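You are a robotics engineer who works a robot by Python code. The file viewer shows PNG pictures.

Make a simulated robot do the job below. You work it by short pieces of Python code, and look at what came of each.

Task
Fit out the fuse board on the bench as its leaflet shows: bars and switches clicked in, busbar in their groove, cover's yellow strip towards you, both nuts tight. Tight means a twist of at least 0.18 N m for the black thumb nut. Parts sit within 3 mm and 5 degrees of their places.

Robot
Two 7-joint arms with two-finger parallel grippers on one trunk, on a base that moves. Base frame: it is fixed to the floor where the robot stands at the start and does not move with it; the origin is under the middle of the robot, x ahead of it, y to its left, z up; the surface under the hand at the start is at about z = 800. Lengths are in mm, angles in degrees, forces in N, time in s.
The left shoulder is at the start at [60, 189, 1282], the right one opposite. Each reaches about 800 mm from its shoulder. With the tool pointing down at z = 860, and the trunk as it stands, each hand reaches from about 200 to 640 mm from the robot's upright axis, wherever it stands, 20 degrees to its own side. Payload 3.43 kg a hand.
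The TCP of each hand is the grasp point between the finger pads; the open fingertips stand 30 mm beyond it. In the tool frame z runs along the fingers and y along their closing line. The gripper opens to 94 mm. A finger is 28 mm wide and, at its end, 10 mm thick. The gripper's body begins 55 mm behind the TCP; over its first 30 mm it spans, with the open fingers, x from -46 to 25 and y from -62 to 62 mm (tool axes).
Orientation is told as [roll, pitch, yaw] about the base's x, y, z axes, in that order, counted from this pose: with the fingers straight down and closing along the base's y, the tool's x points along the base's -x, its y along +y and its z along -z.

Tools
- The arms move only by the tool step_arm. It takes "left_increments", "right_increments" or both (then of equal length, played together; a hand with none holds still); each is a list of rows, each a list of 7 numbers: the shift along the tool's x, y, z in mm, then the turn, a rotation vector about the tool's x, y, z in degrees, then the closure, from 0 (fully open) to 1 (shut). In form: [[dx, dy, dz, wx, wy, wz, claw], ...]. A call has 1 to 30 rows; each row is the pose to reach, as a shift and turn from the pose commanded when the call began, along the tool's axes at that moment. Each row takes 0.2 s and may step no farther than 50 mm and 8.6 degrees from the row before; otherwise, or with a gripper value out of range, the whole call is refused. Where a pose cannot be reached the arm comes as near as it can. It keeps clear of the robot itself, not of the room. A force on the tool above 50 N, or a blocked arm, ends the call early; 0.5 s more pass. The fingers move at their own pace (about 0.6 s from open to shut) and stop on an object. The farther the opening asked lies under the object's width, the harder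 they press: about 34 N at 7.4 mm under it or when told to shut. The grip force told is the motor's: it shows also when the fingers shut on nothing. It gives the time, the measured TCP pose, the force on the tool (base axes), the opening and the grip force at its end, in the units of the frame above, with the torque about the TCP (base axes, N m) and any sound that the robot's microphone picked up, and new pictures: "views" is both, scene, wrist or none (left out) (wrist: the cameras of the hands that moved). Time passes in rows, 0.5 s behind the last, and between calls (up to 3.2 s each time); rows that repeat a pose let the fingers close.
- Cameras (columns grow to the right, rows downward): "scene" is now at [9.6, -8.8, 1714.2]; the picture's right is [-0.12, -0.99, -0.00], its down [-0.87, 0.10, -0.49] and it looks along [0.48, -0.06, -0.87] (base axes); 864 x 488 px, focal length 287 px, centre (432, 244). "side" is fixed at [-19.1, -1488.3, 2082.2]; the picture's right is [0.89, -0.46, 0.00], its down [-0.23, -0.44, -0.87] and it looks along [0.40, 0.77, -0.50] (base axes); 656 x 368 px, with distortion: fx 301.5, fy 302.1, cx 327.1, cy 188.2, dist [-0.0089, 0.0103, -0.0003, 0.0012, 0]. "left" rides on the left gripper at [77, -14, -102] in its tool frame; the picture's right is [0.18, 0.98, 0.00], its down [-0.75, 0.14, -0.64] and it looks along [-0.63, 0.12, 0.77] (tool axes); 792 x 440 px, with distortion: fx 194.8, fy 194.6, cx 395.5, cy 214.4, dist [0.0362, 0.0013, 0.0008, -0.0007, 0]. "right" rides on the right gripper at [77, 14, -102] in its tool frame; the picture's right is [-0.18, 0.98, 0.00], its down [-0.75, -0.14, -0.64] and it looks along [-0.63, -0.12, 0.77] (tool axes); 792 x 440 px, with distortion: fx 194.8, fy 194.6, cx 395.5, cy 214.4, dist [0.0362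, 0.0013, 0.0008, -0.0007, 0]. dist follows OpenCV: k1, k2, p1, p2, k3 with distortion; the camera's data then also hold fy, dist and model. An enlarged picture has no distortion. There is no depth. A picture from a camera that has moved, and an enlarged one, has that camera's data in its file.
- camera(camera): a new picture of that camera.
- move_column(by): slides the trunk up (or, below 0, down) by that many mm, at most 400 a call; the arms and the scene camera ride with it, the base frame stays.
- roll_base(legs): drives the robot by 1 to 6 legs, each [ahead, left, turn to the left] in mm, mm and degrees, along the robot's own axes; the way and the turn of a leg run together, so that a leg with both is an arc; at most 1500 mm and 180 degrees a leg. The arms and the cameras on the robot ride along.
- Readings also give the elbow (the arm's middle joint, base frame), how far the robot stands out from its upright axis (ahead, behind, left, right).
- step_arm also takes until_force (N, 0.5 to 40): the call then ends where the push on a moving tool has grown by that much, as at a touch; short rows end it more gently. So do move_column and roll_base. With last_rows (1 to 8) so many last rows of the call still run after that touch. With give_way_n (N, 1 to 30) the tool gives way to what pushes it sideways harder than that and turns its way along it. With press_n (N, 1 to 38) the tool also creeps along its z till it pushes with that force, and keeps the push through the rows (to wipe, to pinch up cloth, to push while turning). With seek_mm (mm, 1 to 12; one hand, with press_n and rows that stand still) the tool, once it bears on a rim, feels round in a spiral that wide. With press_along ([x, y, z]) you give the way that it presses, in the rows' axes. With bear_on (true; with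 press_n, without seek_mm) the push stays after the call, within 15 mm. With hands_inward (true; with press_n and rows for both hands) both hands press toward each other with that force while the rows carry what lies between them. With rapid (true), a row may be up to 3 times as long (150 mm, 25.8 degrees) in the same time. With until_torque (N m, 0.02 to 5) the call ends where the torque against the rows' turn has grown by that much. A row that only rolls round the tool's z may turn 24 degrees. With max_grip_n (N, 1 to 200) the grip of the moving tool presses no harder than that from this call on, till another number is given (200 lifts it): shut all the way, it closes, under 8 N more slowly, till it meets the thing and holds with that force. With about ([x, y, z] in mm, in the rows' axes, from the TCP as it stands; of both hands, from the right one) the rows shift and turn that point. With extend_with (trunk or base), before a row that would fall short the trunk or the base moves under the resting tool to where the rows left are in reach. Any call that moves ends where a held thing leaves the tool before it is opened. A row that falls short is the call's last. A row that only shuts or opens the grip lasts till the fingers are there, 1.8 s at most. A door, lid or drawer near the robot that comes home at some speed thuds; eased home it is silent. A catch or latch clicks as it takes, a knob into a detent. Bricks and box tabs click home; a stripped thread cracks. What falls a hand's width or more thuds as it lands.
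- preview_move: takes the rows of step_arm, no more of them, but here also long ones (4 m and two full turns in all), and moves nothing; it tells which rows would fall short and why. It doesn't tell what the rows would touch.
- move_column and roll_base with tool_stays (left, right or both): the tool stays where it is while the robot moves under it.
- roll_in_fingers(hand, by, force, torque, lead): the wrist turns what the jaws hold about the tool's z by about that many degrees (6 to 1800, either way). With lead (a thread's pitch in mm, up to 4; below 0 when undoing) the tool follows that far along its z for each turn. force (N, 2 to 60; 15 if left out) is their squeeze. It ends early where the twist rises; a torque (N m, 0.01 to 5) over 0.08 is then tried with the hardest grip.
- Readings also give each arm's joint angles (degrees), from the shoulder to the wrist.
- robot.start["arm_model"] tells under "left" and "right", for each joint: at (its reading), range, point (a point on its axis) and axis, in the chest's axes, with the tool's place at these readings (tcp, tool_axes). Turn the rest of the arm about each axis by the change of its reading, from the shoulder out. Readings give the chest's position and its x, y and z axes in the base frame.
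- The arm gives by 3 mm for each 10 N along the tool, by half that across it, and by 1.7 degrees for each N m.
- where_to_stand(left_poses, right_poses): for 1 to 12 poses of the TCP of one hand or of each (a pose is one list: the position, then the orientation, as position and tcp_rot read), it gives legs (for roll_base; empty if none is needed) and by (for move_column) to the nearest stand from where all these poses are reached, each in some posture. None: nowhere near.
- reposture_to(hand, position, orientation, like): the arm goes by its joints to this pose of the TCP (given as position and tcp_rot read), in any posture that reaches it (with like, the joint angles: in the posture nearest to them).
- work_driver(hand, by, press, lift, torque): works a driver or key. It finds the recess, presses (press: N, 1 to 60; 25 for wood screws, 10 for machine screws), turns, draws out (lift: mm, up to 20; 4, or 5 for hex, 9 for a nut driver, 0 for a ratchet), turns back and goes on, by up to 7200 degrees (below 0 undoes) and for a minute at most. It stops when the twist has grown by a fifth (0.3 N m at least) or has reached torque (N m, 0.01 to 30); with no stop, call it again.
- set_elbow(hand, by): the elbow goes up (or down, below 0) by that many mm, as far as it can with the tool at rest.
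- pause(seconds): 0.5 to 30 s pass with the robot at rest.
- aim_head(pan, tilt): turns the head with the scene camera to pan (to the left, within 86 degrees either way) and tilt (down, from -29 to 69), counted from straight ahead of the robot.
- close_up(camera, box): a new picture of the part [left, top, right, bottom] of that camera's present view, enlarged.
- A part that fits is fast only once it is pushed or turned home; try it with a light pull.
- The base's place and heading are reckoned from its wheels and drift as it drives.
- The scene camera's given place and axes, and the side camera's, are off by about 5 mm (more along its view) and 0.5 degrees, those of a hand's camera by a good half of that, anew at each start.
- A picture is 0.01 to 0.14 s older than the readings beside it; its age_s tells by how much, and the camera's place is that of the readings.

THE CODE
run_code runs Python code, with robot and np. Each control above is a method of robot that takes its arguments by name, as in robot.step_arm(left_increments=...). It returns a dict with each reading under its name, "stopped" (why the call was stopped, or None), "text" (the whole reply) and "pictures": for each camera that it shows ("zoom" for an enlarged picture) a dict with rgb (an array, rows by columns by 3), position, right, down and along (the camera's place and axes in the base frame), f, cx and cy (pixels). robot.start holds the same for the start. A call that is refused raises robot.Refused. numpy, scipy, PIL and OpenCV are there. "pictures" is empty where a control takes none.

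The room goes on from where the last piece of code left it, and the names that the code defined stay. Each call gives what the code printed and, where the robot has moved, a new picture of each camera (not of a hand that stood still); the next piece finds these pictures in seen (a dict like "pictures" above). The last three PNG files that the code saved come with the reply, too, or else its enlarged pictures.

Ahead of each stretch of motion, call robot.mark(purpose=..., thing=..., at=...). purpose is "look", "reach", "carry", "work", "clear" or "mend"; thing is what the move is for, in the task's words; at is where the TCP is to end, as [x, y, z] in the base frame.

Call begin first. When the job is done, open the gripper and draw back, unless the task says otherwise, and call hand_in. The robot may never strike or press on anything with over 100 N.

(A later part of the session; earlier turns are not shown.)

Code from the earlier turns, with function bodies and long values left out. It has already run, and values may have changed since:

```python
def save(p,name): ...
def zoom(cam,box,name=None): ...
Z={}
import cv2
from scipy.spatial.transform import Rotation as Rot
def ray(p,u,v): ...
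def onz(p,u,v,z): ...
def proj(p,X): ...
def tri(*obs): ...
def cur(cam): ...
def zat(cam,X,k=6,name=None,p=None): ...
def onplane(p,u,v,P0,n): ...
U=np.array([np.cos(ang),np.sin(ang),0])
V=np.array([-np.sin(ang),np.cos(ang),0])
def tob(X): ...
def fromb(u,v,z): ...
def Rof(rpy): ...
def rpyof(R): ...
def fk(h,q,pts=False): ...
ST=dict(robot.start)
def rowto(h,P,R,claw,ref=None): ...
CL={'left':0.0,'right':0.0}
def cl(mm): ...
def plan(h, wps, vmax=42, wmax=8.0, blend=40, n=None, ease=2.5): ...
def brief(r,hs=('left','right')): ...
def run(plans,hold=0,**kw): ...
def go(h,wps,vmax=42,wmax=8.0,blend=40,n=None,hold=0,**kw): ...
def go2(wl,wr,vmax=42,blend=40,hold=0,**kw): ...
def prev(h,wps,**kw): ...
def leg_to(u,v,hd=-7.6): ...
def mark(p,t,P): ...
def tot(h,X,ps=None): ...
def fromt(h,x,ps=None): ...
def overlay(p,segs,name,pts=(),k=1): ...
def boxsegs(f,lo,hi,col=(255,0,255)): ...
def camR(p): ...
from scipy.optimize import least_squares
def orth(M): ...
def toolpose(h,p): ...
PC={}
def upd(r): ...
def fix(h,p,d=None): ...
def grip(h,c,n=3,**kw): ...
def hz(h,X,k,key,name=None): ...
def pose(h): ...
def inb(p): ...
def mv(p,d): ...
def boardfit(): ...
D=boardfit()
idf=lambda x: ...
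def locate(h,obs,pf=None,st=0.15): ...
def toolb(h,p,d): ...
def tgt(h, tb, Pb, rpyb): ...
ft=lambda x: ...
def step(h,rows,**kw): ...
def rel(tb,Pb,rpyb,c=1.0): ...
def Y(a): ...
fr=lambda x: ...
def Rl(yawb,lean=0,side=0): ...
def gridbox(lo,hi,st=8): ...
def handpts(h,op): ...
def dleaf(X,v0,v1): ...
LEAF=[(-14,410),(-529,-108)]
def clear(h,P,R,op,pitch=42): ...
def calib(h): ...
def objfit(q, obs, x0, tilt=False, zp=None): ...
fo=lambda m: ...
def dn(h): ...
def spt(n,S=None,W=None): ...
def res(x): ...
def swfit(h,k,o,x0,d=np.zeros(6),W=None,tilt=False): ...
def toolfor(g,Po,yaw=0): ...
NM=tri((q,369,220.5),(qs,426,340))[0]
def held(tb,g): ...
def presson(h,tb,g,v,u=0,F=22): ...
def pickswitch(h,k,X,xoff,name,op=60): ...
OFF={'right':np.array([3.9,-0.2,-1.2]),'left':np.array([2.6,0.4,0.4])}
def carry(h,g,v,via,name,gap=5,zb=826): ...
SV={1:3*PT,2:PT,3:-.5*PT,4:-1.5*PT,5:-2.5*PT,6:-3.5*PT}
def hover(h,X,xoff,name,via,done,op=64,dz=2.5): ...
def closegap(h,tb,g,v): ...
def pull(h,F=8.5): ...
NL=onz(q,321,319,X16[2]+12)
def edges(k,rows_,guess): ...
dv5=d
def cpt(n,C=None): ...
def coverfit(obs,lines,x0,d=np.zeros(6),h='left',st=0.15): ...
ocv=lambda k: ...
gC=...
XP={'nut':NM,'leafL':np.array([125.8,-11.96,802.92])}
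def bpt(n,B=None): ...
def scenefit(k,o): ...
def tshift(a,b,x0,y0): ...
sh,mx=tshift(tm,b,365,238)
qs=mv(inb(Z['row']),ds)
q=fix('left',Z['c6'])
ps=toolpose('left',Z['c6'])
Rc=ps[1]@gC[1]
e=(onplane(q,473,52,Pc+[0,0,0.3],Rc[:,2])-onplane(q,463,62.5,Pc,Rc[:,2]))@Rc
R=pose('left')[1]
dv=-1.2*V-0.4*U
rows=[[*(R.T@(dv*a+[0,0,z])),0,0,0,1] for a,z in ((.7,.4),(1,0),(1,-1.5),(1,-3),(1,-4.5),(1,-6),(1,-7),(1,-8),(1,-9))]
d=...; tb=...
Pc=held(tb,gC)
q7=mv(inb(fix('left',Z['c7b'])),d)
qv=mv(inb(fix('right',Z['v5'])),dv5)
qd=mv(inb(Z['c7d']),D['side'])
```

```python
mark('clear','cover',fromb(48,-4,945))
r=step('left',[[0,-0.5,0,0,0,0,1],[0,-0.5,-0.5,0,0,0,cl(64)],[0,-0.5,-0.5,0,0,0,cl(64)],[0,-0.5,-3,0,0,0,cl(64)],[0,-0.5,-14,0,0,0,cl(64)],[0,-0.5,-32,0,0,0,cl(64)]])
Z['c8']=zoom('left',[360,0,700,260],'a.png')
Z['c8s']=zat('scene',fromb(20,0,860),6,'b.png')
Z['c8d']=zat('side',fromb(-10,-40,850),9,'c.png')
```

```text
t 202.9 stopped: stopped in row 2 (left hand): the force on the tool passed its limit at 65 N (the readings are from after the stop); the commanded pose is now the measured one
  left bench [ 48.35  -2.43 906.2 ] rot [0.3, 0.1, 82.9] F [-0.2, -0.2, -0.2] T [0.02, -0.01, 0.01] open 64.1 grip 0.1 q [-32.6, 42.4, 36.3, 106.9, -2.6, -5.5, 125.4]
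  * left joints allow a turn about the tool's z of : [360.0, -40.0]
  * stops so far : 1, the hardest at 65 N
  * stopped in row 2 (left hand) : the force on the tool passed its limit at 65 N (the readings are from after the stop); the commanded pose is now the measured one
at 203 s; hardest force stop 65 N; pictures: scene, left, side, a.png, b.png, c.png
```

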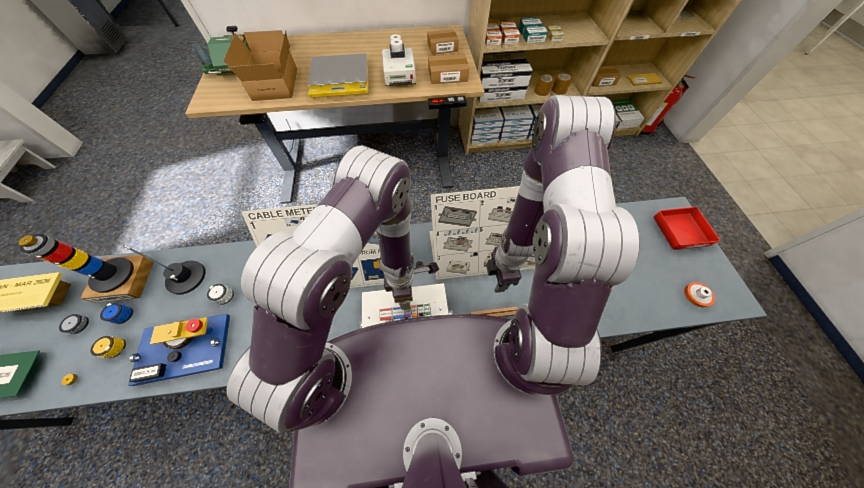

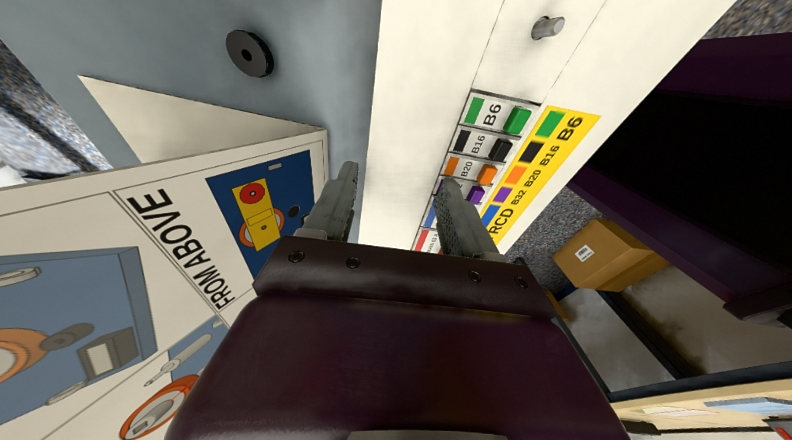

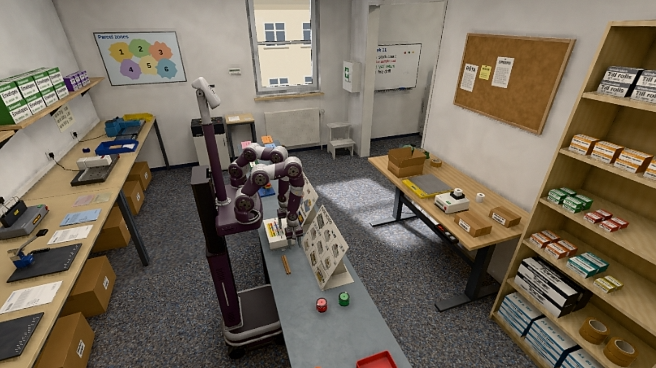

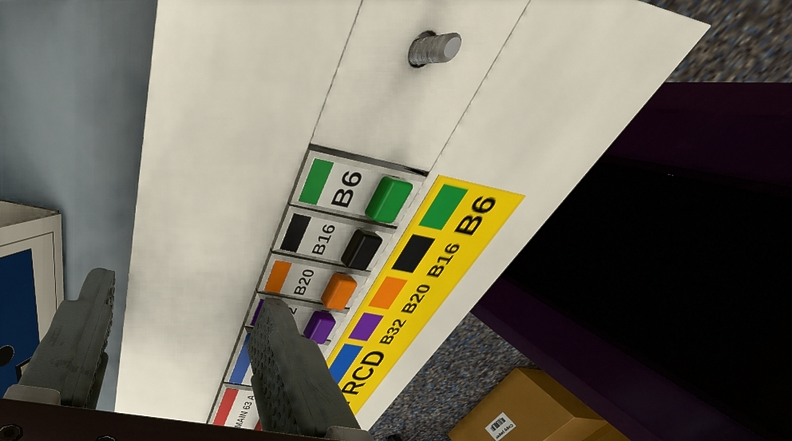

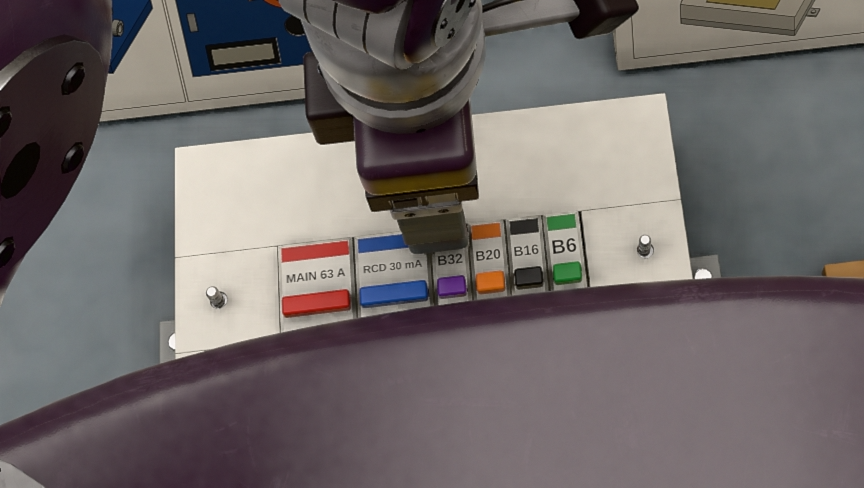

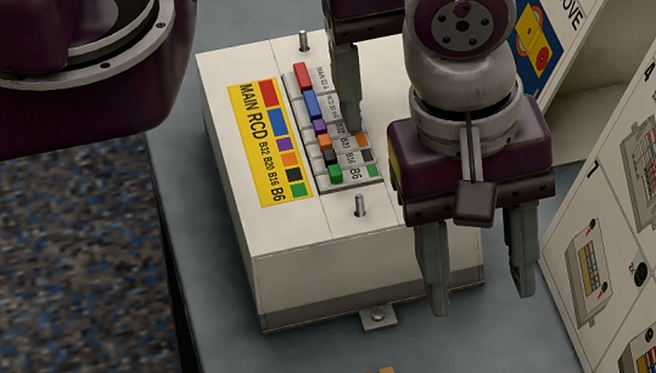

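```python
Z['c8b']=zoom('left',[390,80,600,197],'a.png')
Z['c8n']=zoom('left',[200,10,420,132],'b.png')
def gray(k): return cv2.cvtColor(np.asarray(Z[k]['rgb']).astype(np.uint8),cv2.COLOR_RGB2GRAY).astype(np.float32)
for nm,(x0,x1,y0,y1) in dict(main=(283,345,255,310),rcd=(360,425,252,300),b32=(436,463,247,292),b20=(471,502,238,288),b16=(509,540,234,284),b6=(548,579,228,280)).items():
    print(nm,tshift(gray('row')[y0:y1,x0:x1],gray('c8s')[y0-10:y1+20,x0-10:x1+10],10,10))
```

```text
main (array([2.  , 5.75]), 0.989077627658844)
rcd (array([2.  , 5.75]), 0.9546991586685181)
b32 (array([2. , 5.5]), 0.8222181797027588)
b20 (array([2.  , 5.75]), 0.9149368405342102)
b16 (array([2.  , 5.75]), 0.9782642722129822)
b6 (array([1.75, 5.75]), 0.9717163443565369)
at 203 s; pictures: a.png, b.png
```

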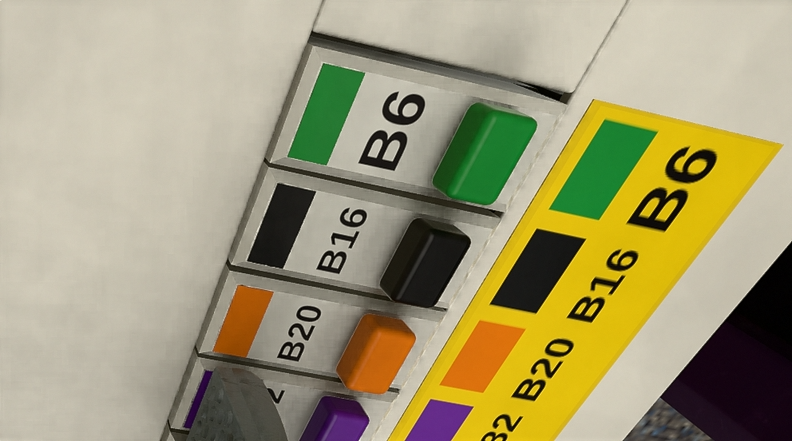

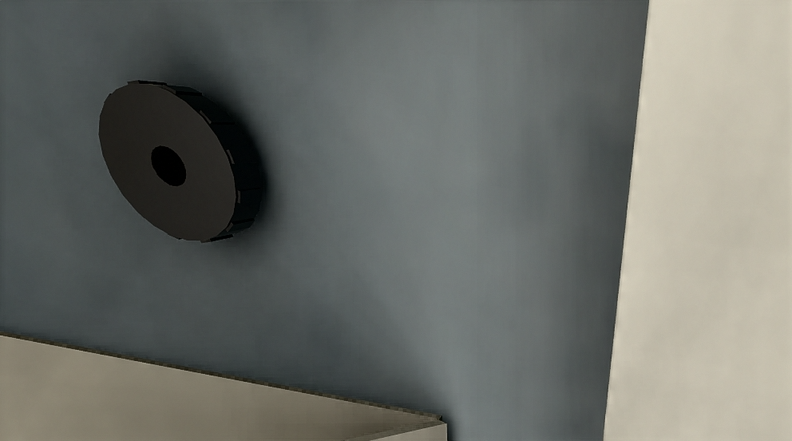

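```python
for i in (3,4,5,6):
    XP[f'T{i}FR']=np.array([13.5,SV[i]-7.15,873.3]);XP[f'T{i}FL']=np.array([13.5,SV[i]+7.15,873.3])
d,tb=locate('left',[('c8b',dict(T6FR=(365,72),T6FL=(326,165),T4FR=(272,291),T4FL=(245,358),S6nFR=(568,104),S6nFL=(506,211),S5nFL=(449,311),S6nRR=(308,42),S6nRL=(265,158),S5nRL=(227,261))),('c8n',dict(nut=(168.5,166)))]);d8=d
x,_=coverfit([('c8b',dict(wRR=(310,30),wFR=(574,94),k1=(595,99),k2=(784,144),k3=(605,119),k4=(658,132),k5=(551,210),k6=(600,221))),('c8',dict(cFR=(711,25)))],[('c8',79.9,[(157,0),(115,410)])],[0,0,868.5,0],d=d,st=1.0)
P=pose('left')[0];G=fromb(NL[0],NL[1],798.9+4.5+30);Rg=Rof(Y(-90))
w=[([P[0],P[1],965],),(fromb(70,260,965),Y(0),cl(55)),(fromb(130,490,965),Y(-75)),(fromb(NL[0],NL[1]+12,945),Rg,cl(46)),(G+V*5+[0,0,40],)]
for P_,R_,c in plan('left',w+[(G,)])[-12:]: print(tob(P_),clear('left',P_,R_,94*(1-c)))
prev('left',w+[(G,)])
```

```text
delta [ 2.56 -0.   -0.33 -0.04 -0.21 -0.55] rms 1.74 max 4.06
tool in board [ 51.87  -4.95 905.58] [ 0.11  0.23 89.95]
cover [ -0.05  -0.51 870.2   -0.47   0.62  -0.31] rms 1.07 sd [0.34 0.12 0.67 0.14 0.38 0.4 ]
tool in board [ 51.87  -4.95 905.58] [ 0.11  0.23 89.95]
fingertip centre in cover [51.92 -4.08  5.14]
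[ 97.11 363.91 965.  ] {'body': 82, 'box': 88, 'cam': 189, 'wrist': 127, 'fing': 59, 'fore': 165, 'reach': 359}
[103.38 387.96 965.  ] {'body': 73, 'box': 83, 'cam': 180, 'wrist': 122, 'fing': 51, 'fore': 159, 'reach': 379}
[109.65 412.01 965.  ] {'body': 68, 'box': 80, 'cam': 175, 'wrist': 116, 'fing': 47, 'fore': 154, 'reach': 400}
[115.93 436.05 965.  ] {'body': 68, 'box': 77, 'cam': 175, 'wrist': 113, 'fing': 50, 'fore': 150, 'reach': 420}
[122.7  459.73 964.87] {'body': 72, 'box': 76, 'cam': 179, 'wrist': 113, 'fing': 60, 'fore': 150, 'reach': 442}
[136.21 478.43 962.97] {'body': 71, 'box': 72, 'cam': 178, 'wrist': 108, 'fing': 66, 'fore': 144, 'reach': 465}
[164.94 485.76 957.06] {'body': 59, 'box': 54, 'cam': 162, 'wrist': 88, 'fing': 63, 'fore': 123, 'reach': 490}
[203.02 480.95 943.3 ] {'body': 44, 'box': 24, 'cam': 138, 'wrist': 54, 'fing': 53, 'fore': 88, 'reach': 515}
[218.1  475.97 907.04] {'body': 38, 'box': 16, 'cam': 126, 'wrist': 32, 'fing': 48, 'fore': 57, 'reach': 524}
[218.1  471.69 866.09] {'body': 34, 'box': 12, 'cam': 121, 'wrist': 21, 'fing': 44, 'fore': 39, 'reach': 521}
[218.1  468.71 841.57] {'body': 31, 'box': 9, 'cam': 118, 'wrist': 18, 'fing': 41, 'fore': 29, 'reach': 519}
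[218.1  467.68 833.4 ] {'body': 30, 'box': 8, 'cam': 117, 'wrist': 17, 'fing': 40, 'fore': 26, 'reach': 518}
29 rows: left hand would fall short: row 26, 27, 28, 29 (row 26: joint 7 at its end (1 is at the shoulder); short by 7.0 mm and 56.0 degrees; another posture of the arm reaches the last pose; with extend_with the robot looks for a place from which the rows are in reach)
at 203 s; pictures: scene, side
```

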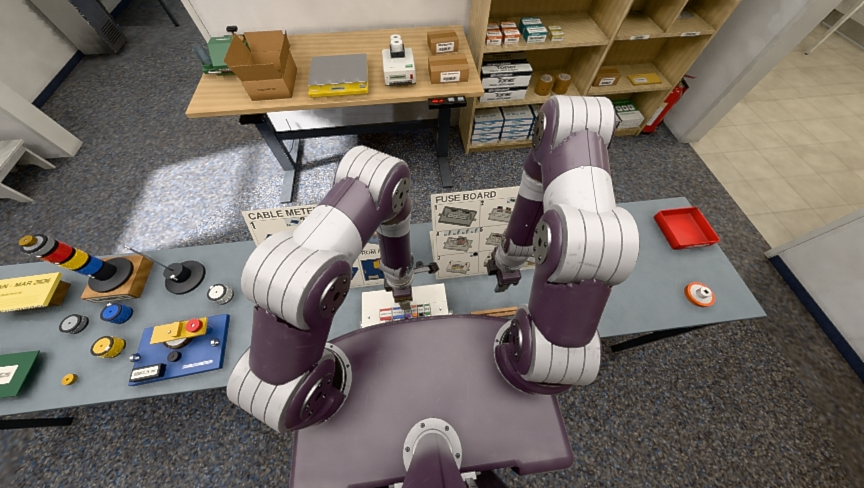

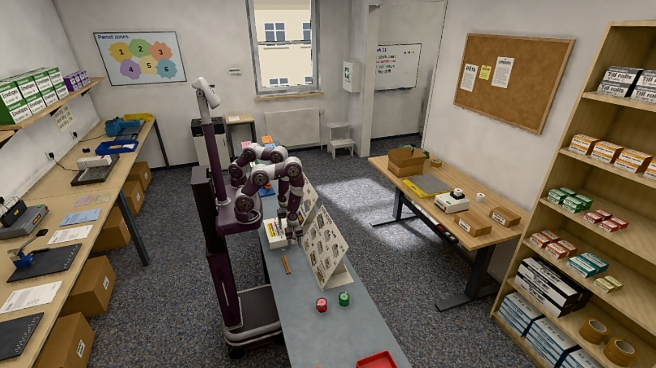

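```python
tail=[(fromb(NL[0],NL[1]+12,945),Rg,cl(46)),(G+V*5+[0,0,40],)]
cands=[[([P[0],P[1],965],),(fromb(u1,280,965),Y(a1),cl(55)),(fromb(130,490,965),Y(a2))]+tail for u1,a1,a2 in [(70,0,-75),(100,0,-75),(100,40,-50),(110,60,-30),(100,-30,-85),(60,40,-50)]]
for w in cands: prev('left',w+[(G,)]);print(min(min(v for k,v in clear('left',P_,R_,55).items()) for P_,R_,c in plan('left',w)))
Pn=NM-OFF['right']
Gr=fromb(Pn[0],Pn[1]-7,834.5)
wr=[(fromb(95,-70,950),),(Gr+[0,0,110],),(Gr+[0,0,40],)]
LEAF[0]=(-12.5,408);prev('right',wr+[(Gr,)],blend=30)
for P_,R_,c in plan('right',wr+[(Gr,)],blend=30): print(tob(P_),clear('right',P_,R_,45))
```

```text
29 rows: left hand would fall short: row 26, 27, 28, 29 (row 26: joint 7 at its end (1 is at the shoulder); short by 7.0 mm and 56.0 degrees; another posture of the arm reaches the last pose; with extend_with the robot looks for a place from which the rows are in reach)
13
29 rows: left hand would fall short: row 14, 15, 16, 17, 18, 19, 20, 21, 22, 23, 24, 25, 26, 27, 28, 29 (row 14: the arm can't take that pose from this posture; short by 19.0 mm and 6.0 degrees; another posture of the arm reaches the last pose; with extend_with the robot looks for a place from which the rows are in reach)
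13
29 rows: left hand would fall short: row 10, 11, 12, 13, 14, 15, 16, 17, 18, 19, 20, 21, 22, 23, 24, 25, 26, 27, 28, 29 (row 10: the arm can't take that pose from this posture; short by 27.0 mm and 8.0 degrees; another posture of the arm reaches the last pose; with extend_with the robot looks for a place from which the rows are in reach)
13
31 rows: left hand would fall short: row 27, 28, 29, 30 (row 27: joint 7 at its end (1 is at the shoulder); short by 5.0 mm and 57.0 degrees; another posture of the arm reaches the last pose; with extend_with the robot looks for a place from which the rows are in reach)
13
30 rows: left hand would fall short: row 27, 28, 29, 30 (row 27: joint 7 at its end (1 is at the shoulder); short by 7.0 mm and 56.0 degrees; another posture of the arm reaches the last pose; with extend_with the robot looks for a place from which the rows are in reach)
13
29 rows: left hand would fall short: row 26, 27, 28, 29 (row 26: joint 7 at its end (1 is at the shoulder); short by 6.0 mm and 57.0 degrees; another posture of the arm reaches the last pose; with extend_with the robot looks for a place from which the rows are in reach)
13
12 rows: right hand would fall short: row 6 (row 6: the arm would meet the other arm; short by 12.0 mm and 0.0 degrees; another posture of the arm reaches the last pose; with extend_with the robot looks for a place from which the rows are in reach)
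[  46.39 -265.7   953.74] {'body': 114, 'box': 150, 'cam': 181, 'wrist': 165, 'fing': 98, 'fore': 203, 'reach': 234}
[  52.18 -242.42  953.29] {'body': 109, 'box': 144, 'cam': 176, 'wrist': 160, 'fing': 93, 'fore': 198, 'reach': 238}
[  61.82 -203.6   952.55] {'body': 100, 'box': 136, 'cam': 167, 'wrist': 151, 'fing': 84, 'fore': 189, 'reach': 249}
[  71.46 -164.79  951.81] {'body': 92, 'box': 127, 'cam': 158, 'wrist': 143, 'fing': 75, 'fore': 180, 'reach': 266}
[  81.1  -125.98  951.07] {'body': 83, 'box': 118, 'cam': 150, 'wrist': 134, 'fing': 66, 'fore': 171, 'reach': 287}
[ 92.07 -87.61 950.24] {'body': 73, 'box': 112, 'cam': 140, 'wrist': 125, 'fing': 57, 'fore': 162, 'reach': 313}
[124.81 -68.25 948.  ] {'body': 46, 'box': 79, 'cam': 110, 'wrist': 100, 'fing': 37, 'fore': 136, 'reach': 351}
[163.92 -65.95 941.93] {'body': 17, 'box': 42, 'cam': 73, 'wrist': 65, 'fing': 24, 'fore': 102, 'reach': 387}
[177.06 -65.18 906.5 ] {'body': 15, 'box': 14, 'cam': 44, 'wrist': 40, 'fing': 25, 'fore': 74, 'reach': 399}
[177.06 -65.18 866.5 ] {'body': 15, 'box': 3, 'cam': 24, 'wrist': 23, 'fing': 25, 'fore': 56, 'reach': 399}
[177.06 -65.18 842.5 ] {'body': 15, 'box': 3, 'cam': 12, 'wrist': 15, 'fing': 25, 'fore': 45, 'reach': 399}
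[177.06 -65.18 834.5 ] {'body': 15, 'box': 3, 'cam': 8, 'wrist': 12, 'fing': 25, 'fore': 41, 'reach': 399}
at 203 s; pictures: scene, side
```

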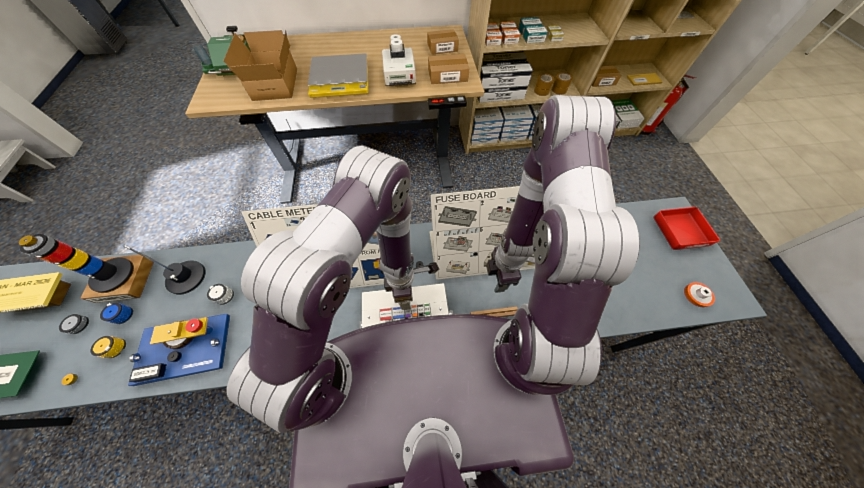

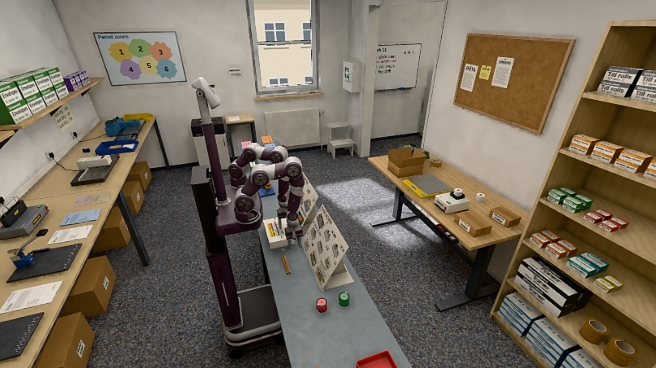

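```python
import inspect
CL['left']=cl(64)
print(LEAF)
print(NL,NM,tob(G))
for yb in [90,60,30,0,-20,-30,-45,-60,-75,-90]:
    print(yb,[clear('left',fromb(NL[0],NL[1],833.4)+[0,0,dz],Rof(Y(yb)),45) for dz in (0,50)])
p=cur('scene');save(p,'sc.png')
z=zoom('scene',[150,60,600,314],'sc2.png')
```

```text
[(-12.5, 408), (-529, -108)]
[218.1  467.68 810.87] [179.66 -58.48 811.98] [218.1  467.68 833.4 ]
90 [{'body': 32, 'box': 82, 'cam': -1, 'wrist': 19, 'fing': 42, 'fore': 27, 'reach': 518}, {'body': 32, 'box': 82, 'cam': -3, 'wrist': 22, 'fing': 42, 'fore': 43, 'reach': 518}]
60 [{'body': 26, 'box': 76, 'cam': -3, 'wrist': 19, 'fing': 57, 'fore': 27, 'reach': 518}, {'body': 12, 'box': 66, 'cam': 4, 'wrist': 22, 'fing': 39, 'fore': 43, 'reach': 518}]
30 [{'body': 8, 'box': 59, 'cam': 9, 'wrist': 19, 'fing': 44, 'fore': 27, 'reach': 518}, {'body': -3, 'box': 47, 'cam': 34, 'wrist': 22, 'fing': 23, 'fore': 43, 'reach': 518}]
0 [{'body': -2, 'box': 41, 'cam': 40, 'wrist': 19, 'fing': 29, 'fore': 27, 'reach': 518}, {'body': -3, 'box': 29, 'cam': 61, 'wrist': 22, 'fing': 17, 'fore': 43, 'reach': 518}]
-20 [{'body': -2, 'box': 30, 'cam': 61, 'wrist': 19, 'fing': 28, 'fore': 27, 'reach': 518}, {'body': -2, 'box': 19, 'cam': 79, 'wrist': 22, 'fing': 18, 'fore': 43, 'reach': 518}]
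-30 [{'body': -2, 'box': 25, 'cam': 71, 'wrist': 19, 'fing': 30, 'fore': 27, 'reach': 518}, {'body': -3, 'box': 11, 'cam': 87, 'wrist': 22, 'fing': 16, 'fore': 43, 'reach': 518}]
-45 [{'body': -2, 'box': 17, 'cam': 86, 'wrist': 19, 'fing': 28, 'fore': 27, 'reach': 518}, {'body': 3, 'box': 4, 'cam': 99, 'wrist': 22, 'fing': 18, 'fore': 43, 'reach': 518}]
-60 [{'body': 4, 'box': 7, 'cam': 99, 'wrist': 19, 'fing': 28, 'fore': 27, 'reach': 518}, {'body': 16, 'box': 2, 'cam': 109, 'wrist': 22, 'fing': 24, 'fore': 43, 'reach': 518}]
-75 [{'body': 18, 'box': 4, 'cam': 110, 'wrist': 19, 'fing': 33, 'fore': 27, 'reach': 518}, {'body': 26, 'box': 6, 'cam': 117, 'wrist': 22, 'fing': 32, 'fore': 43, 'reach': 518}]
-90 [{'body': 32, 'box': 10, 'cam': 119, 'wrist': 19, 'fing': 42, 'fore': 27, 'reach': 518}, {'body': 32, 'box': 10, 'cam': 119, 'wrist': 22, 'fing': 42, 'fore': 43, 'reach': 518}]
at 203 s; pictures: sc.png, sc2.png
```

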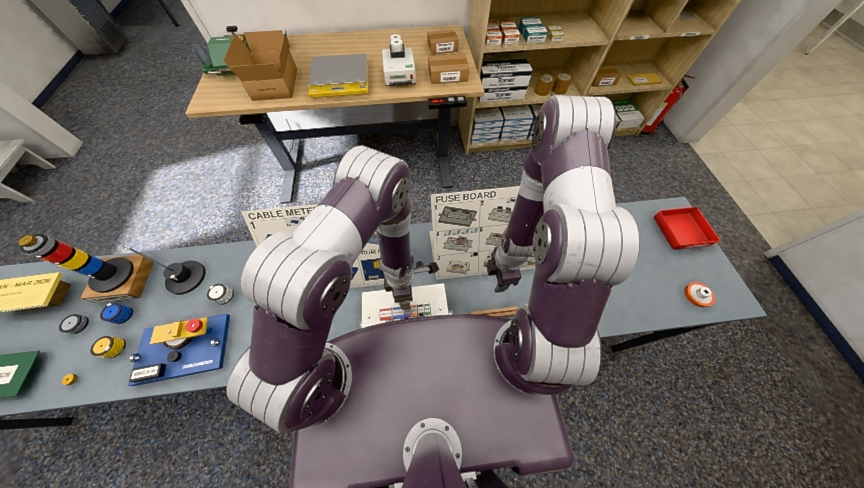

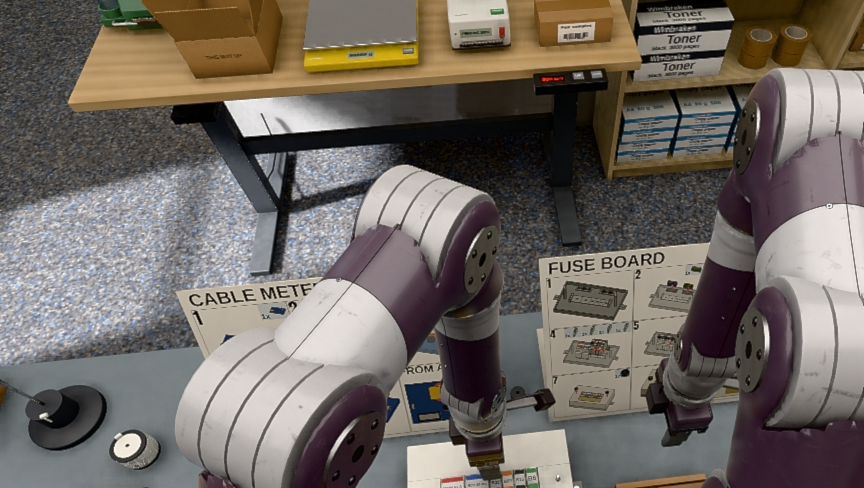

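```python
print([ (tob(w[0]),w[1:] ) for w in tail])
P0,R0=pose('left');up=P0+[0,0,60]
c45=cl(45)
end=[(fromb(NL[0]-10,NL[1]+14,935),Y(-90),c45),(fromb(NL[0],NL[1]+5,875),Y(-90),c45)]
C={
'A1':[(up,),(fromb(30,230,965),Y(-90),c45),(fromb(90,480,965),Y(-90),c45)]+end,
'A2':[(up,),(fromb(20,230,965),Y(-110),c45),(fromb(90,480,965),Y(-90),c45)]+end,
'A3':[(up,),(fromb(10,100,965),Y(0),c45),(fromb(10,250,965),Y(-110),c45),(fromb(90,480,965),Y(-90),c45)]+end,
'B1':[(up,),(fromb(60,400,965),Y(90),c45),(fromb(110,520,965),Y(-90),c45)]+end,
'B2':[(up,),(fromb(60,400,965),Y(120),c45),(fromb(110,520,965),Y(-90),c45)]+end,
'B3':[(up,),(fromb(100,150,1030),Y(90),c45),(fromb(110,480,1030),Y(-90),c45)]+end,
'B4':[(up,),(fromb(100,60,1050),Y(90),c45),(fromb(110,480,1030),Y(-90),c45)]+end,
}
for k,w in C.items():
    print(k,end=' ');prev('left',w)
    pl=plan('left',w)
    cs=[clear('left',P,R,94*(1-c)) for P,R,c in pl]
    print('   ',{kk:min(c[kk] for c in cs) for kk in cs[0]})
```

```text
[(array([218.1 , 479.68, 945.  ]), (array([[ 0.13,  0.99,  0.  ],
       [ 0.99, -0.13,  0.  ],
       [ 0.  ,  0.  , -1.  ]]), 0.5106382978723405)), (array([218.1 , 472.68, 873.4 ]), ())]
A1 26 rows: every row is in reach
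    {'body': -2, 'box': 30, 'cam': 65, 'wrist': 23, 'fing': 24, 'fore': 41, 'reach': 226}
A2 28 rows: every row is in reach
    {'body': -2, 'box': 30, 'cam': 65, 'wrist': 23, 'fing': 24, 'fore': 41, 'reach': 218}
A3 29 rows: left hand would fall short: row 21, 22, 23, 24, 25, 26, 27, 28, 29 (row 21: the arm can't take that pose from this posture; short by 27.0 mm and 2.0 degrees; another posture of the arm reaches the last pose; with extend_with the robot looks for a place from which the rows are in reach)
    {'body': -2, 'box': 30, 'cam': 65, 'wrist': 23, 'fing': 24, 'fore': 41, 'reach': 201}
B1 38 rows: left hand would fall short: row 9, 10, 11, 12, 13, 14, 15, 16, 17, 18, 19, 20, 21, 22, 23, 24, 25, 26, 27, 28, 29, 30 (row 9: joint 7 at its end (1 is at the shoulder); short by 14.0 mm and 3.0 degrees; another posture of the arm reaches the last pose; with extend_with the robot looks for a place from which the rows are in reach)
    {'body': -2, 'box': 30, 'cam': 65, 'wrist': 23, 'fing': 24, 'fore': 41, 'reach': 241}
B2 40 rows: left hand would fall short: row 11, 12, 13, 14, 15, 16, 17, 18, 19, 20 (row 11: joint 7 at its end (1 is at the shoulder); short by 10.0 mm and 3.0 degrees; another posture of the arm reaches the last pose; with extend_with the robot looks for a place from which the rows are in reach)
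    {'body': -2, 'box': 30, 'cam': 65, 'wrist': 23, 'fing': 24, 'fore': 41, 'reach': 240}
B3 38 rows: left hand would fall short: row 8 (row 8: joint 4, 7 at its end (1 is at the shoulder); short by 18.0 mm and 8.0 degrees; another posture of the arm reaches the last pose; with extend_with the robot looks for a place from which the rows are in reach)
    {'body': -2, 'box': 30, 'cam': 65, 'wrist': 23, 'fing': 24, 'fore': 41, 'reach': 271}
B4 38 rows: left hand would fall short: row 5, 6, 7, 8, 9, 10 (row 5: joint 7 at its end (1 is at the shoulder); short by 6.0 mm and 3.0 degrees; another posture of the arm reaches the last pose; with extend_with the robot looks for a place from which the rows are in reach)
    {'body': -2, 'box': 30, 'cam': 65, 'wrist': 23, 'fing': 24, 'fore': 41, 'reach': 280}
at 203 s; pictures: scene, side
```

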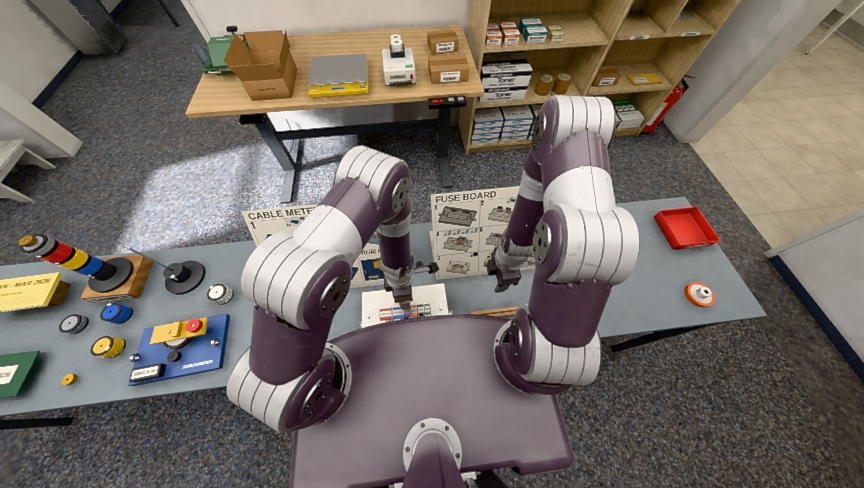

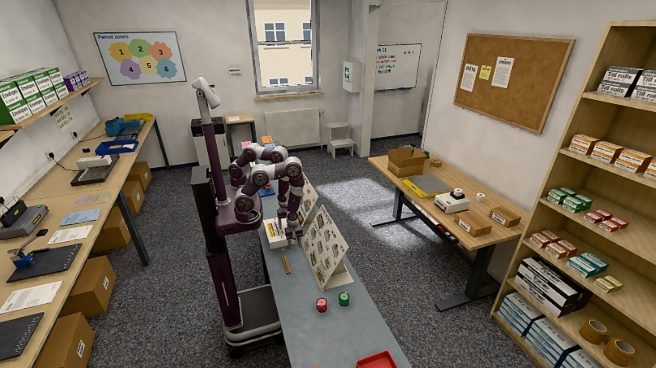

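```python
R0=np.diag([-1.,1,-1]); PC.clear()
print(Rof(Y(-90)), rpyof(pose('left')[1]), tob(pose('left')[0]))
import types
used=set()
def names(co):
    s=set(co.co_names)
    for k in co.co_consts:
        if isinstance(k,types.CodeType): s|=names(k)
    return s
for n_,f_ in list(globals().items()):
    if isinstance(f_,types.FunctionType) and f_.__globals__ is globals():
        for x in names(f_.__code__):
            if x in globals() and not callable(globals()[x]) and not isinstance(globals()[x],types.ModuleType): used.add((x,n_))
from collections import defaultdict
dd_=defaultdict(list)
for x,n_ in used: dd_[x].append(n_)
print(dict(dd_))
```

```text
[[ 0.13  0.99  0.  ]
 [ 0.99 -0.13  0.  ]
 [ 0.    0.   -1.  ]] [ 0.31  0.14 82.9 ] [ 48.26  -3.73 906.11]
{'AM': ['clear', 'fk'], 'tb': ['ft'], 'Z': ['edges', 'gray', 'calib', 'hz', 'scenefit', 'coverfit', 'swfit', 'pickswitch', 'locate', 'boardfit'], 'BP': ['cpt', 'boardfit', 'bpt0'], 'x': ['calib', 'coverfit', 'objfit', 'scenefit', 'boardfit', 'locate'], 'U': ['fromb', 'tob', 'inb'], 'R0': ['rpyof', 'Rof'], 'ST': ['pull', 'pose', 'clear', 'brief', 'upd', 'pickswitch', 'leg_to'], 'MB': ['clear'], 'CL': ['step', 'plan', 'run', 'grip', 'hover'], 'SV': ['bpt1'], 'T': ['camR', 'plan', 'swfit', 'tgt', 'toolpose', 'toolb', 'dn', 'toolfor', 'boardfit', 'fix', 'fromt', 'coverfit', 'calib', 'clear', 'objfit', 'rowto', 'fk'], 'XP': ['bpt'], 'CP': ['cpt'], 'r_': ['coverfit', 'calib', 'objfit', 'scenefit', 'hover', 'plan', 'boardfit'], 'LEAF': ['clear'], 'OB': ['boardfit'], 'O': ['clear', 'fromb', 'tob'], 'PT': ['bpt1'], 'PC': ['upd', 'pose'], 'robot': ['cur', 'prev', 'step', 'grip', 'zoom', 'run', 'mark', 'brief'], 'MN': ['toolpose', 'toolb', 'fix'], 'ZS': ['bpt1'], 'd': ['presson'], 'SP': ['bpt1', 'spt'], 'V': ['carry', 'inb',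 'fromb', 'tob'], 'xb': ['fo'], 'SO': ['res'], 'WN': ['bpt1'], 'TR': ['calib'], 'FO': ['calib'], 'OFF': ['carry'], 'DL': ['toolb', 'fix'], 'LOG': ['pose'], 'KP': ['coverfit'], 'ks': ['res']}
at 203 s; pictures: none, as the robot has not moved
```

```python
up=pose('left')[0]+[0,0,60]
end=[(fromb(NL[0]-10,NL[1]+14,935),Y(-90),c45),(fromb(NL[0],NL[1]+5,875),Y(-90),c45)]
CAND={
'A1':[(up,),(fromb(30,230,965),Y(-90),c45),(fromb(90,480,965),Y(-90),c45)]+end,
'A2':[(up,),(fromb(20,230,965),Y(-110),c45),(fromb(90,480,965),Y(-90),c45)]+end,
'A3':[(up,),(fromb(10,100,965),Y(0),c45),(fromb(10,250,965),Y(-110),c45),(fromb(90,480,965),Y(-90),c45)]+end,
'B1':[(up,),(fromb(60,400,965),Y(90),c45),(fromb(110,520,965),Y(-90),c45)]+end,
'B2':[(up,),(fromb(60,400,965),Y(120),c45),(fromb(110,520,965),Y(-90),c45)]+end,
'B3':[(up,),(fromb(100,150,1030),Y(90),c45),(fromb(110,480,1030),Y(-90),c45)]+end,
'B4':[(up,),(fromb(100,60,1050),Y(90),c45),(fromb(110,480,1030),Y(-90),c45)]+end,
}
for k,w in CAND.items():
    print(k,end=' ');prev('left',w)
    pl=plan('left',w)
    cs=[clear('left',P_,R_,94*(1-c_)) for P_,R_,c_ in pl]
    print('   ',{kk:min(c_[kk] for c_ in cs) for kk in cs[0]})
```

```text
A1 36 rows: left hand would fall short: row 23, 24, 25, 26, 27, 28, 29, 30 (row 23: the arm can't take that pose from this posture; short by 37.0 mm and 0.0 degrees; another posture of the arm reaches the last pose; with extend_with the robot looks for a place from which the rows are in reach)
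    {'body': 37, 'box': 15, 'cam': 104, 'wrist': 25, 'fing': 47, 'fore': 44, 'reach': 223}
A2 33 rows: left hand would fall short: row 23, 24, 25, 26, 27, 28, 29, 30 (row 23: joint 7 at its end (1 is at the shoulder); short by 23.0 mm and 2.0 degrees; another posture of the arm reaches the last pose; with extend_with the robot looks for a place from which the rows are in reach)
    {'body': 37, 'box': 15, 'cam': 108, 'wrist': 25, 'fing': 47, 'fore': 44, 'reach': 216}
A3 38 rows: left hand would fall short: row 11, 12, 13, 14, 15, 16, 17, 18, 19, 20, 21, 24, 25, 26, 27, 28, 29, 30 (row 11: the arm would meet the robot's body; short by 7.0 mm and 6.0 degrees; another posture of the arm reaches the last pose; with extend_with the robot looks for a place from which the rows are in reach)
    {'body': 37, 'box': 15, 'cam': 124, 'wrist': 25, 'fing': 47, 'fore': 44, 'reach': 197}
B1 38 rows: left hand would fall short: row 27, 28, 29, 30 (row 27: joint 7 at its end (1 is at the shoulder); short by 5.0 mm and 48.0 degrees; another posture of the arm reaches the last pose; with extend_with the robot looks for a place from which the rows are in reach)
    {'body': 37, 'box': 15, 'cam': 124, 'wrist': 25, 'fing': 47, 'fore': 44, 'reach': 241}
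B2 35 rows: left hand would fall short: row 22, 23, 24, 25, 26, 27, 28, 29, 30 (row 22: joint 7 at its end (1 is at the shoulder); short by 7.0 mm and 8.0 degrees; another posture of the arm reaches the last pose; with extend_with the robot looks for a place from which the rows are in reach)
    {'body': 37, 'box': 15, 'cam': 78, 'wrist': 25, 'fing': 47, 'fore': 44, 'reach': 241}
B3 34 rows: left hand would fall short: row 26, 27, 28, 29, 30 (row 26: joint 7 at its end (1 is at the shoulder); short by 5.0 mm and 48.0 degrees; another posture of the arm reaches the last pose; with extend_with the robot looks for a place from which the rows are in reach)
    {'body': 37, 'box': 15, 'cam': 124, 'wrist': 25, 'fing': 47, 'fore': 44, 'reach': 271}
B4 33 rows: left hand would fall short: row 26, 27, 28, 29, 30 (row 26: joint 7 at its end (1 is at the shoulder); short by 12.0 mm and 51.0 degrees; another posture of the arm reaches the last pose; with extend_with the robot looks for a place from which the rows are in reach)
    {'body': 37, 'box': 15, 'cam': 124, 'wrist': 25, 'fing': 47, 'fore': 44, 'reach': 279}
at 203 s; pictures: scene, side
```

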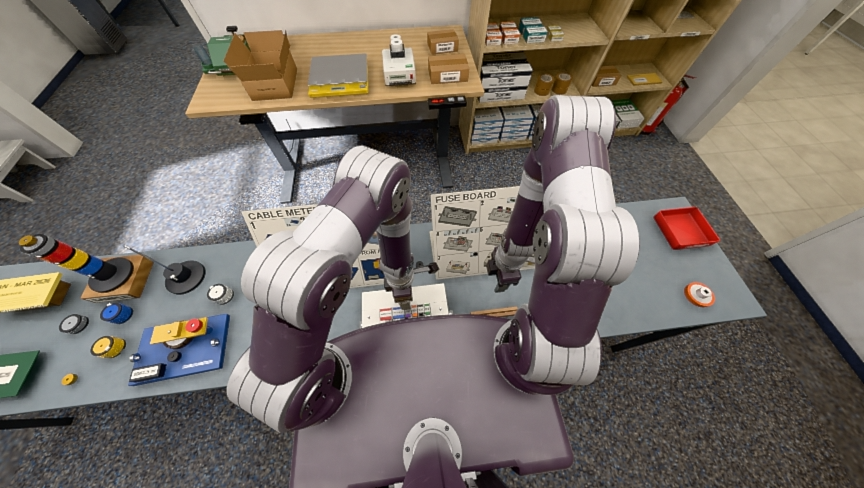

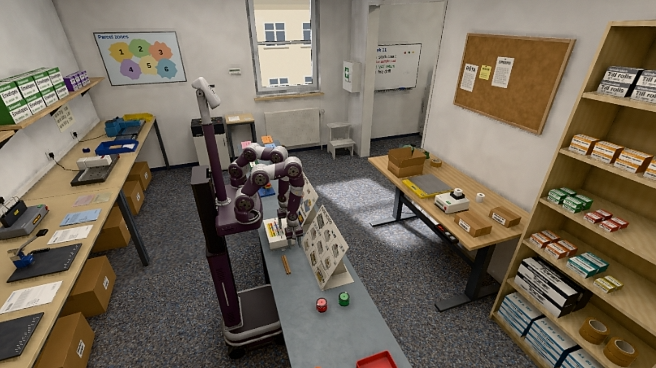

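```python
def pv(h,w,**kw):
    pl=plan(h,w,**kw); idx=np.unique(np.linspace(0,len(pl)-1,min(30,len(pl))).round().astype(int))
    r=robot.preview_move(**{h+'_increments':[rowto(h,*pl[i]) for i in idx]})
    t=r['text']; 
    import re
    m=re.search(r'\(row (\d+)',t)
    loc='' if not m else (tob(pl[idx[int(m.group(1))-1]][0]).round(), rpyof(pl[idx[int(m.group(1))-1]][1]).round())
    print(len(pl),t[:170],loc); return r
for yb in [90,45,0,-45,-70,-90]:
    w=[(up,),(fromb(60,400,965),Y(90),c45),(fromb(110,520,965),Y(yb),c45),(fromb(NL[0]-10,NL[1]+14,935),),(fromb(NL[0],NL[1]+5,875),)]
    print(yb,end=' ');r=pv('left',w)
print({k:v for k,v in r.items() if k not in('pictures',)})
```

```text
90 20 every row is in reach 
45 22 every row is in reach 
0 27 every row is in reach 
-45 33 left hand would fall short: row 10, 11, 12, 13, 14, 15, 16, 17, 18, 19, 20, 21, 22, 23, 24, 25, 26, 27, 28, 29, 30 (row 10: the arm can't take that pose from this posture (array([ 59., 352., 965.]), array([ 0.,  0., 82.]))
-70 36 every row is in reach 
-90 38 left hand would fall short: row 27, 28, 29, 30 (row 27: joint 7 at its end (1 is at the shoulder); short by 5.0 mm and 48.0 degrees; another posture of the arm reaches th (array([152., 504., 952.]), array([  0.,   0., -98.]))
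{'stopped': None, 'text': 'left hand would fall short: row 27, 28, 29, 30 (row 27: joint 7 at its end (1 is at the shoulder); short by 5.0 mm and 48.0 degrees; another posture of the arm reaches the last pose; with extend_with the robot looks for a place from which the rows are in reach)', 'left hand would fall short': 'row 27, 28, 29, 30 (row 27: joint 7 at its end (1 is at the shoulder); short by 5.0 mm and 48.0 degrees; another posture of the arm reaches the last pose; with extend_with the robot looks for a place from which the rows are in reach)'}
at 203 s; pictures: scene, side
```

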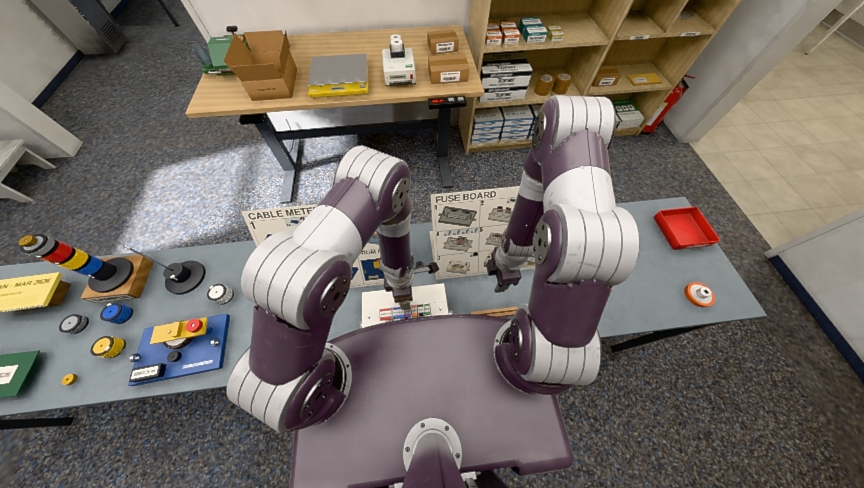

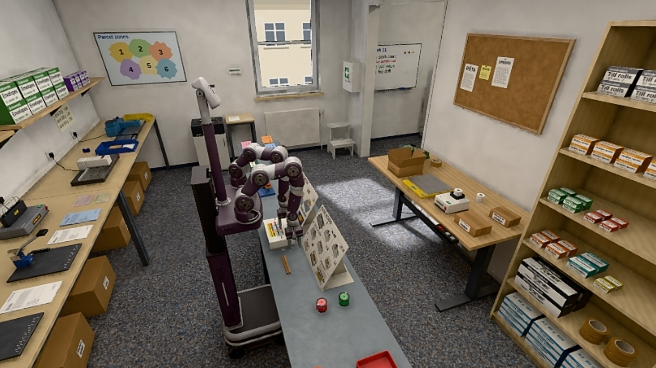

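```python
qn=np.array(ST['left_joint angles']);Pf,Rf=fk('left',qn)[:2];print(tob(Pf),rpyof(Rf))
def ik(h,P,R,q0,j6=None):
    def rs(q):
        Pf,Rf=fk(h,q)[:2]
        e=list(Pf-P)+list(np.degrees(Rot.from_matrix(Rf@R.T).as_rotvec())*5)+list((q-q0)*0.002)+[q[4]*0.5]
        if j6 is not None: e.append((q[5]-j6)*0.3)
        return e
    s=least_squares(rs,q0);return s.x
qa=ik('left',up+[0,0,10],pose('left')[1],qn);print('after lift',qa)
for tg,j6 in [((80,450,975),30),((110,500,975),32),((130,510,975),35),((160,510,985),38)]:
    qb=ik('left',fromb(*tg),Rof(Y(-90)),np.array([50,50,10,90,0,30,-140.]),j6)
    cs=[];ps=[]
    for t in np.linspace(0,1,21):
        Pf,Rf=fk('left',qa+(qb-qa)*t)[:2];cs.append(clear('left',Pf,Rf,45));ps.append(tob(Pf).round())
    print(tg,qb.round(1),{kk:min(c_[kk] for c_ in cs) for kk in cs[0]});print(np.array(ps)[::3].tolist())
```

```text
[-119.39  -49.24 -362.39] [ 0.14  0.18 90.2 ]
after lift [-17.04  12.65 -12.27  19.61   0.85  91.99 100.7 ]
(80, 450, 975) [  32.4   20.9  -12.3   19.7   -0.2   78.5 -130.2] {'body': 281, 'box': 289, 'cam': 336, 'wrist': 322, 'fing': 291, 'fore': 167, 'reach': 15}
[[-56.0, 13.0, 504.0], [-38.0, 55.0, 503.0], [-26.0, 100.0, 503.0], [-20.0, 148.0, 502.0], [-20.0, 198.0, 501.0], [-29.0, 249.0, 499.0], [-44.0, 299.0, 498.0]]
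(110, 500, 975) [  34.1   23.5  -12.3   19.7   -0.2   74.3 -131.9] {'body': 275, 'box': 284, 'cam': 336, 'wrist': 316, 'fing': 288, 'fore': 233, 'reach': 5}
[[-56.0, 13.0, 504.0], [-34.0, 56.0, 503.0], [-17.0, 104.0, 502.0], [-8.0, 156.0, 501.0], [-7.0, 210.0, 499.0], [-15.0, 266.0, 496.0], [-31.0, 323.0, 493.0]]
(130, 510, 975) [  33.6   24.6  -12.3   19.7   -0.2   72.7 -131.4] {'body': 272, 'box': 281, 'cam': 336, 'wrist': 313, 'fing': 286, 'fore': 257, 'reach': 5}
[[-56.0, 13.0, 504.0], [-32.0, 56.0, 503.0], [-14.0, 103.0, 502.0], [-3.0, 155.0, 500.0], [-0.0, 210.0, 498.0], [-6.0, 268.0, 495.0], [-21.0, 325.0, 492.0]]
(160, 510, 985) [  32.    25.4  -12.3   19.7   -0.2   70.4 -129.7] {'body': 267, 'box': 277, 'cam': 331, 'wrist': 309, 'fing': 281, 'fore': 259, 'reach': 11}
[[-56.0, 13.0, 504.0], [-30.0, 54.0, 503.0], [-11.0, 100.0, 502.0], [2.0, 151.0, 501.0], [8.0, 206.0, 499.0], [4.0, 263.0, 496.0], [-8.0, 321.0, 493.0]]
at 203 s; pictures: none, as the robot has not moved
```

```python
def fkb(h,q):
    Pf,Rf=fk(h,q);A_=np.array(ST['chest axes']).T
    return np.array(ST['chest position'])+A_@Pf,A_@Rf
Pf,Rf=fkb('left',qn);print(tob(Pf),rpyof(Rf))
def ik(h,P,R,q0,j6=None):
    def rs(q):
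        Pf,Rf=fkb(h,q)
        e=list(Pf-P)+list(np.degrees(Rot.from_matrix(Rf@R.T).as_rotvec())*5)+list((q-q0)*0.002)+[q[4]*0.5]
        if j6 is not None: e.append((q[5]-j6)*0.3)
        return e
    s=least_squares(rs,q0);return s.x
qa=ik('left',up+[0,0,10],pose('left')[1],qn);print('after lift',qa)
for tg,j6 in [((80,450,975),30),((110,500,975),32),((130,510,975),35),((160,510,985),38),((190,500,975),40)]:
    qb=ik('left',fromb(*tg),Rof(Y(-90)),np.array([50,50,10,90,0,30,-140.]),j6)
    cs=[];ps=[]
    for t in np.linspace(0,1,21):
        Pf,Rf=fkb('left',qa+(qb-qa)*t);cs.append(clear('left',Pf,Rf,45));ps.append(tob(Pf).round())
    print(tg,qb.round(1),{kk:min(c_[kk] for c_ in cs) for kk in cs[0]});print(np.array(ps)[::2].tolist())
```

```text
[ 46.6   -4.02 906.64] [ 0.22  0.14 82.92]
after lift [-32.48  54.96 -11.91 141.01  -1.43  -3.89 124.09]
(80, 450, 975) [  48.5   29.5   52.1   68.4    0.    30.  -138.8] {'body': 30, 'box': 31, 'cam': 137, 'wrist': 68, 'fing': 8, 'fore': 111, 'reach': 279}
[[48.0, -4.0, 976.0], [83.0, 24.0, 974.0], [114.0, 59.0, 972.0], [139.0, 100.0, 971.0], [157.0, 147.0, 970.0], [166.0, 197.0, 970.0], [167.0, 250.0, 970.0], [159.0, 303.0, 970.0], [142.0, 356.0, 971.0], [115.0, 405.0, 973.0], [80.0, 450.0, 975.0]]
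(110, 500, 975) [  49.8   55.5   11.    81.4    0.    32.  -140.1] {'body': 3, 'box': 7, 'cam': 110, 'wrist': 45, 'fing': -3, 'fore': 91, 'reach': 279}
[[48.0, -4.0, 976.0], [86.0, 23.0, 972.0], [121.0, 58.0, 969.0], [150.0, 101.0, 966.0], [172.0, 150.0, 965.0], [187.0, 205.0, 964.0], [192.0, 263.0, 965.0], [187.0, 323.0, 966.0], [172.0, 384.0, 968.0], [146.0, 444.0, 971.0], [110.0, 500.0, 975.0]]
(130, 510, 975) [  48.7   64.9   -3.2   83.2    0.    35.  -139. ] {'body': -3, 'box': -2, 'cam': 95, 'wrist': 32, 'fing': -3, 'fore': 81, 'reach': 279}
[[48.0, -4.0, 976.0], [88.0, 22.0, 971.0], [125.0, 56.0, 967.0], [156.0, 98.0, 964.0], [181.0, 148.0, 963.0], [198.0, 203.0, 962.0], [206.0, 262.0, 963.0], [203.0, 325.0, 964.0], [190.0, 388.0, 967.0], [165.0, 451.0, 971.0], [130.0, 510.0, 975.0]]
(160, 510, 985) [  46.1   70.8  -12.2   81.4    0.    39.9 -136.4] {'body': -3, 'box': -3, 'cam': 78, 'wrist': 18, 'fing': -3, 'fore': 75, 'reach': 279}
[[48.0, -4.0, 976.0], [90.0, 20.0, 971.0], [129.0, 52.0, 967.0], [163.0, 93.0, 965.0], [191.0, 141.0, 964.0], [212.0, 196.0, 964.0], [223.0, 256.0, 966.0], [224.0, 319.0, 969.0], [214.0, 384.0, 973.0], [192.0, 448.0, 978.0], [160.0, 510.0, 985.0]]
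(190, 500, 975) [  43.    74.4  -12.2   75.2    0.    42.5 -133.3] {'body': -3, 'box': -3, 'cam': 57, 'wrist': 5, 'fing': -3, 'fore': 62, 'reach': 279}
[[48.0, -4.0, 976.0], [91.0, 17.0, 969.0], [132.0, 47.0, 964.0], [169.0, 86.0, 960.0], [200.0, 132.0, 958.0], [223.0, 186.0, 958.0], [237.0, 245.0, 958.0], [242.0, 307.0, 961.0], [236.0, 372.0, 964.0], [218.0, 437.0, 969.0], [190.0, 500.0, 975.0]]
at 203 s; pictures: none, as the robot has not moved
```

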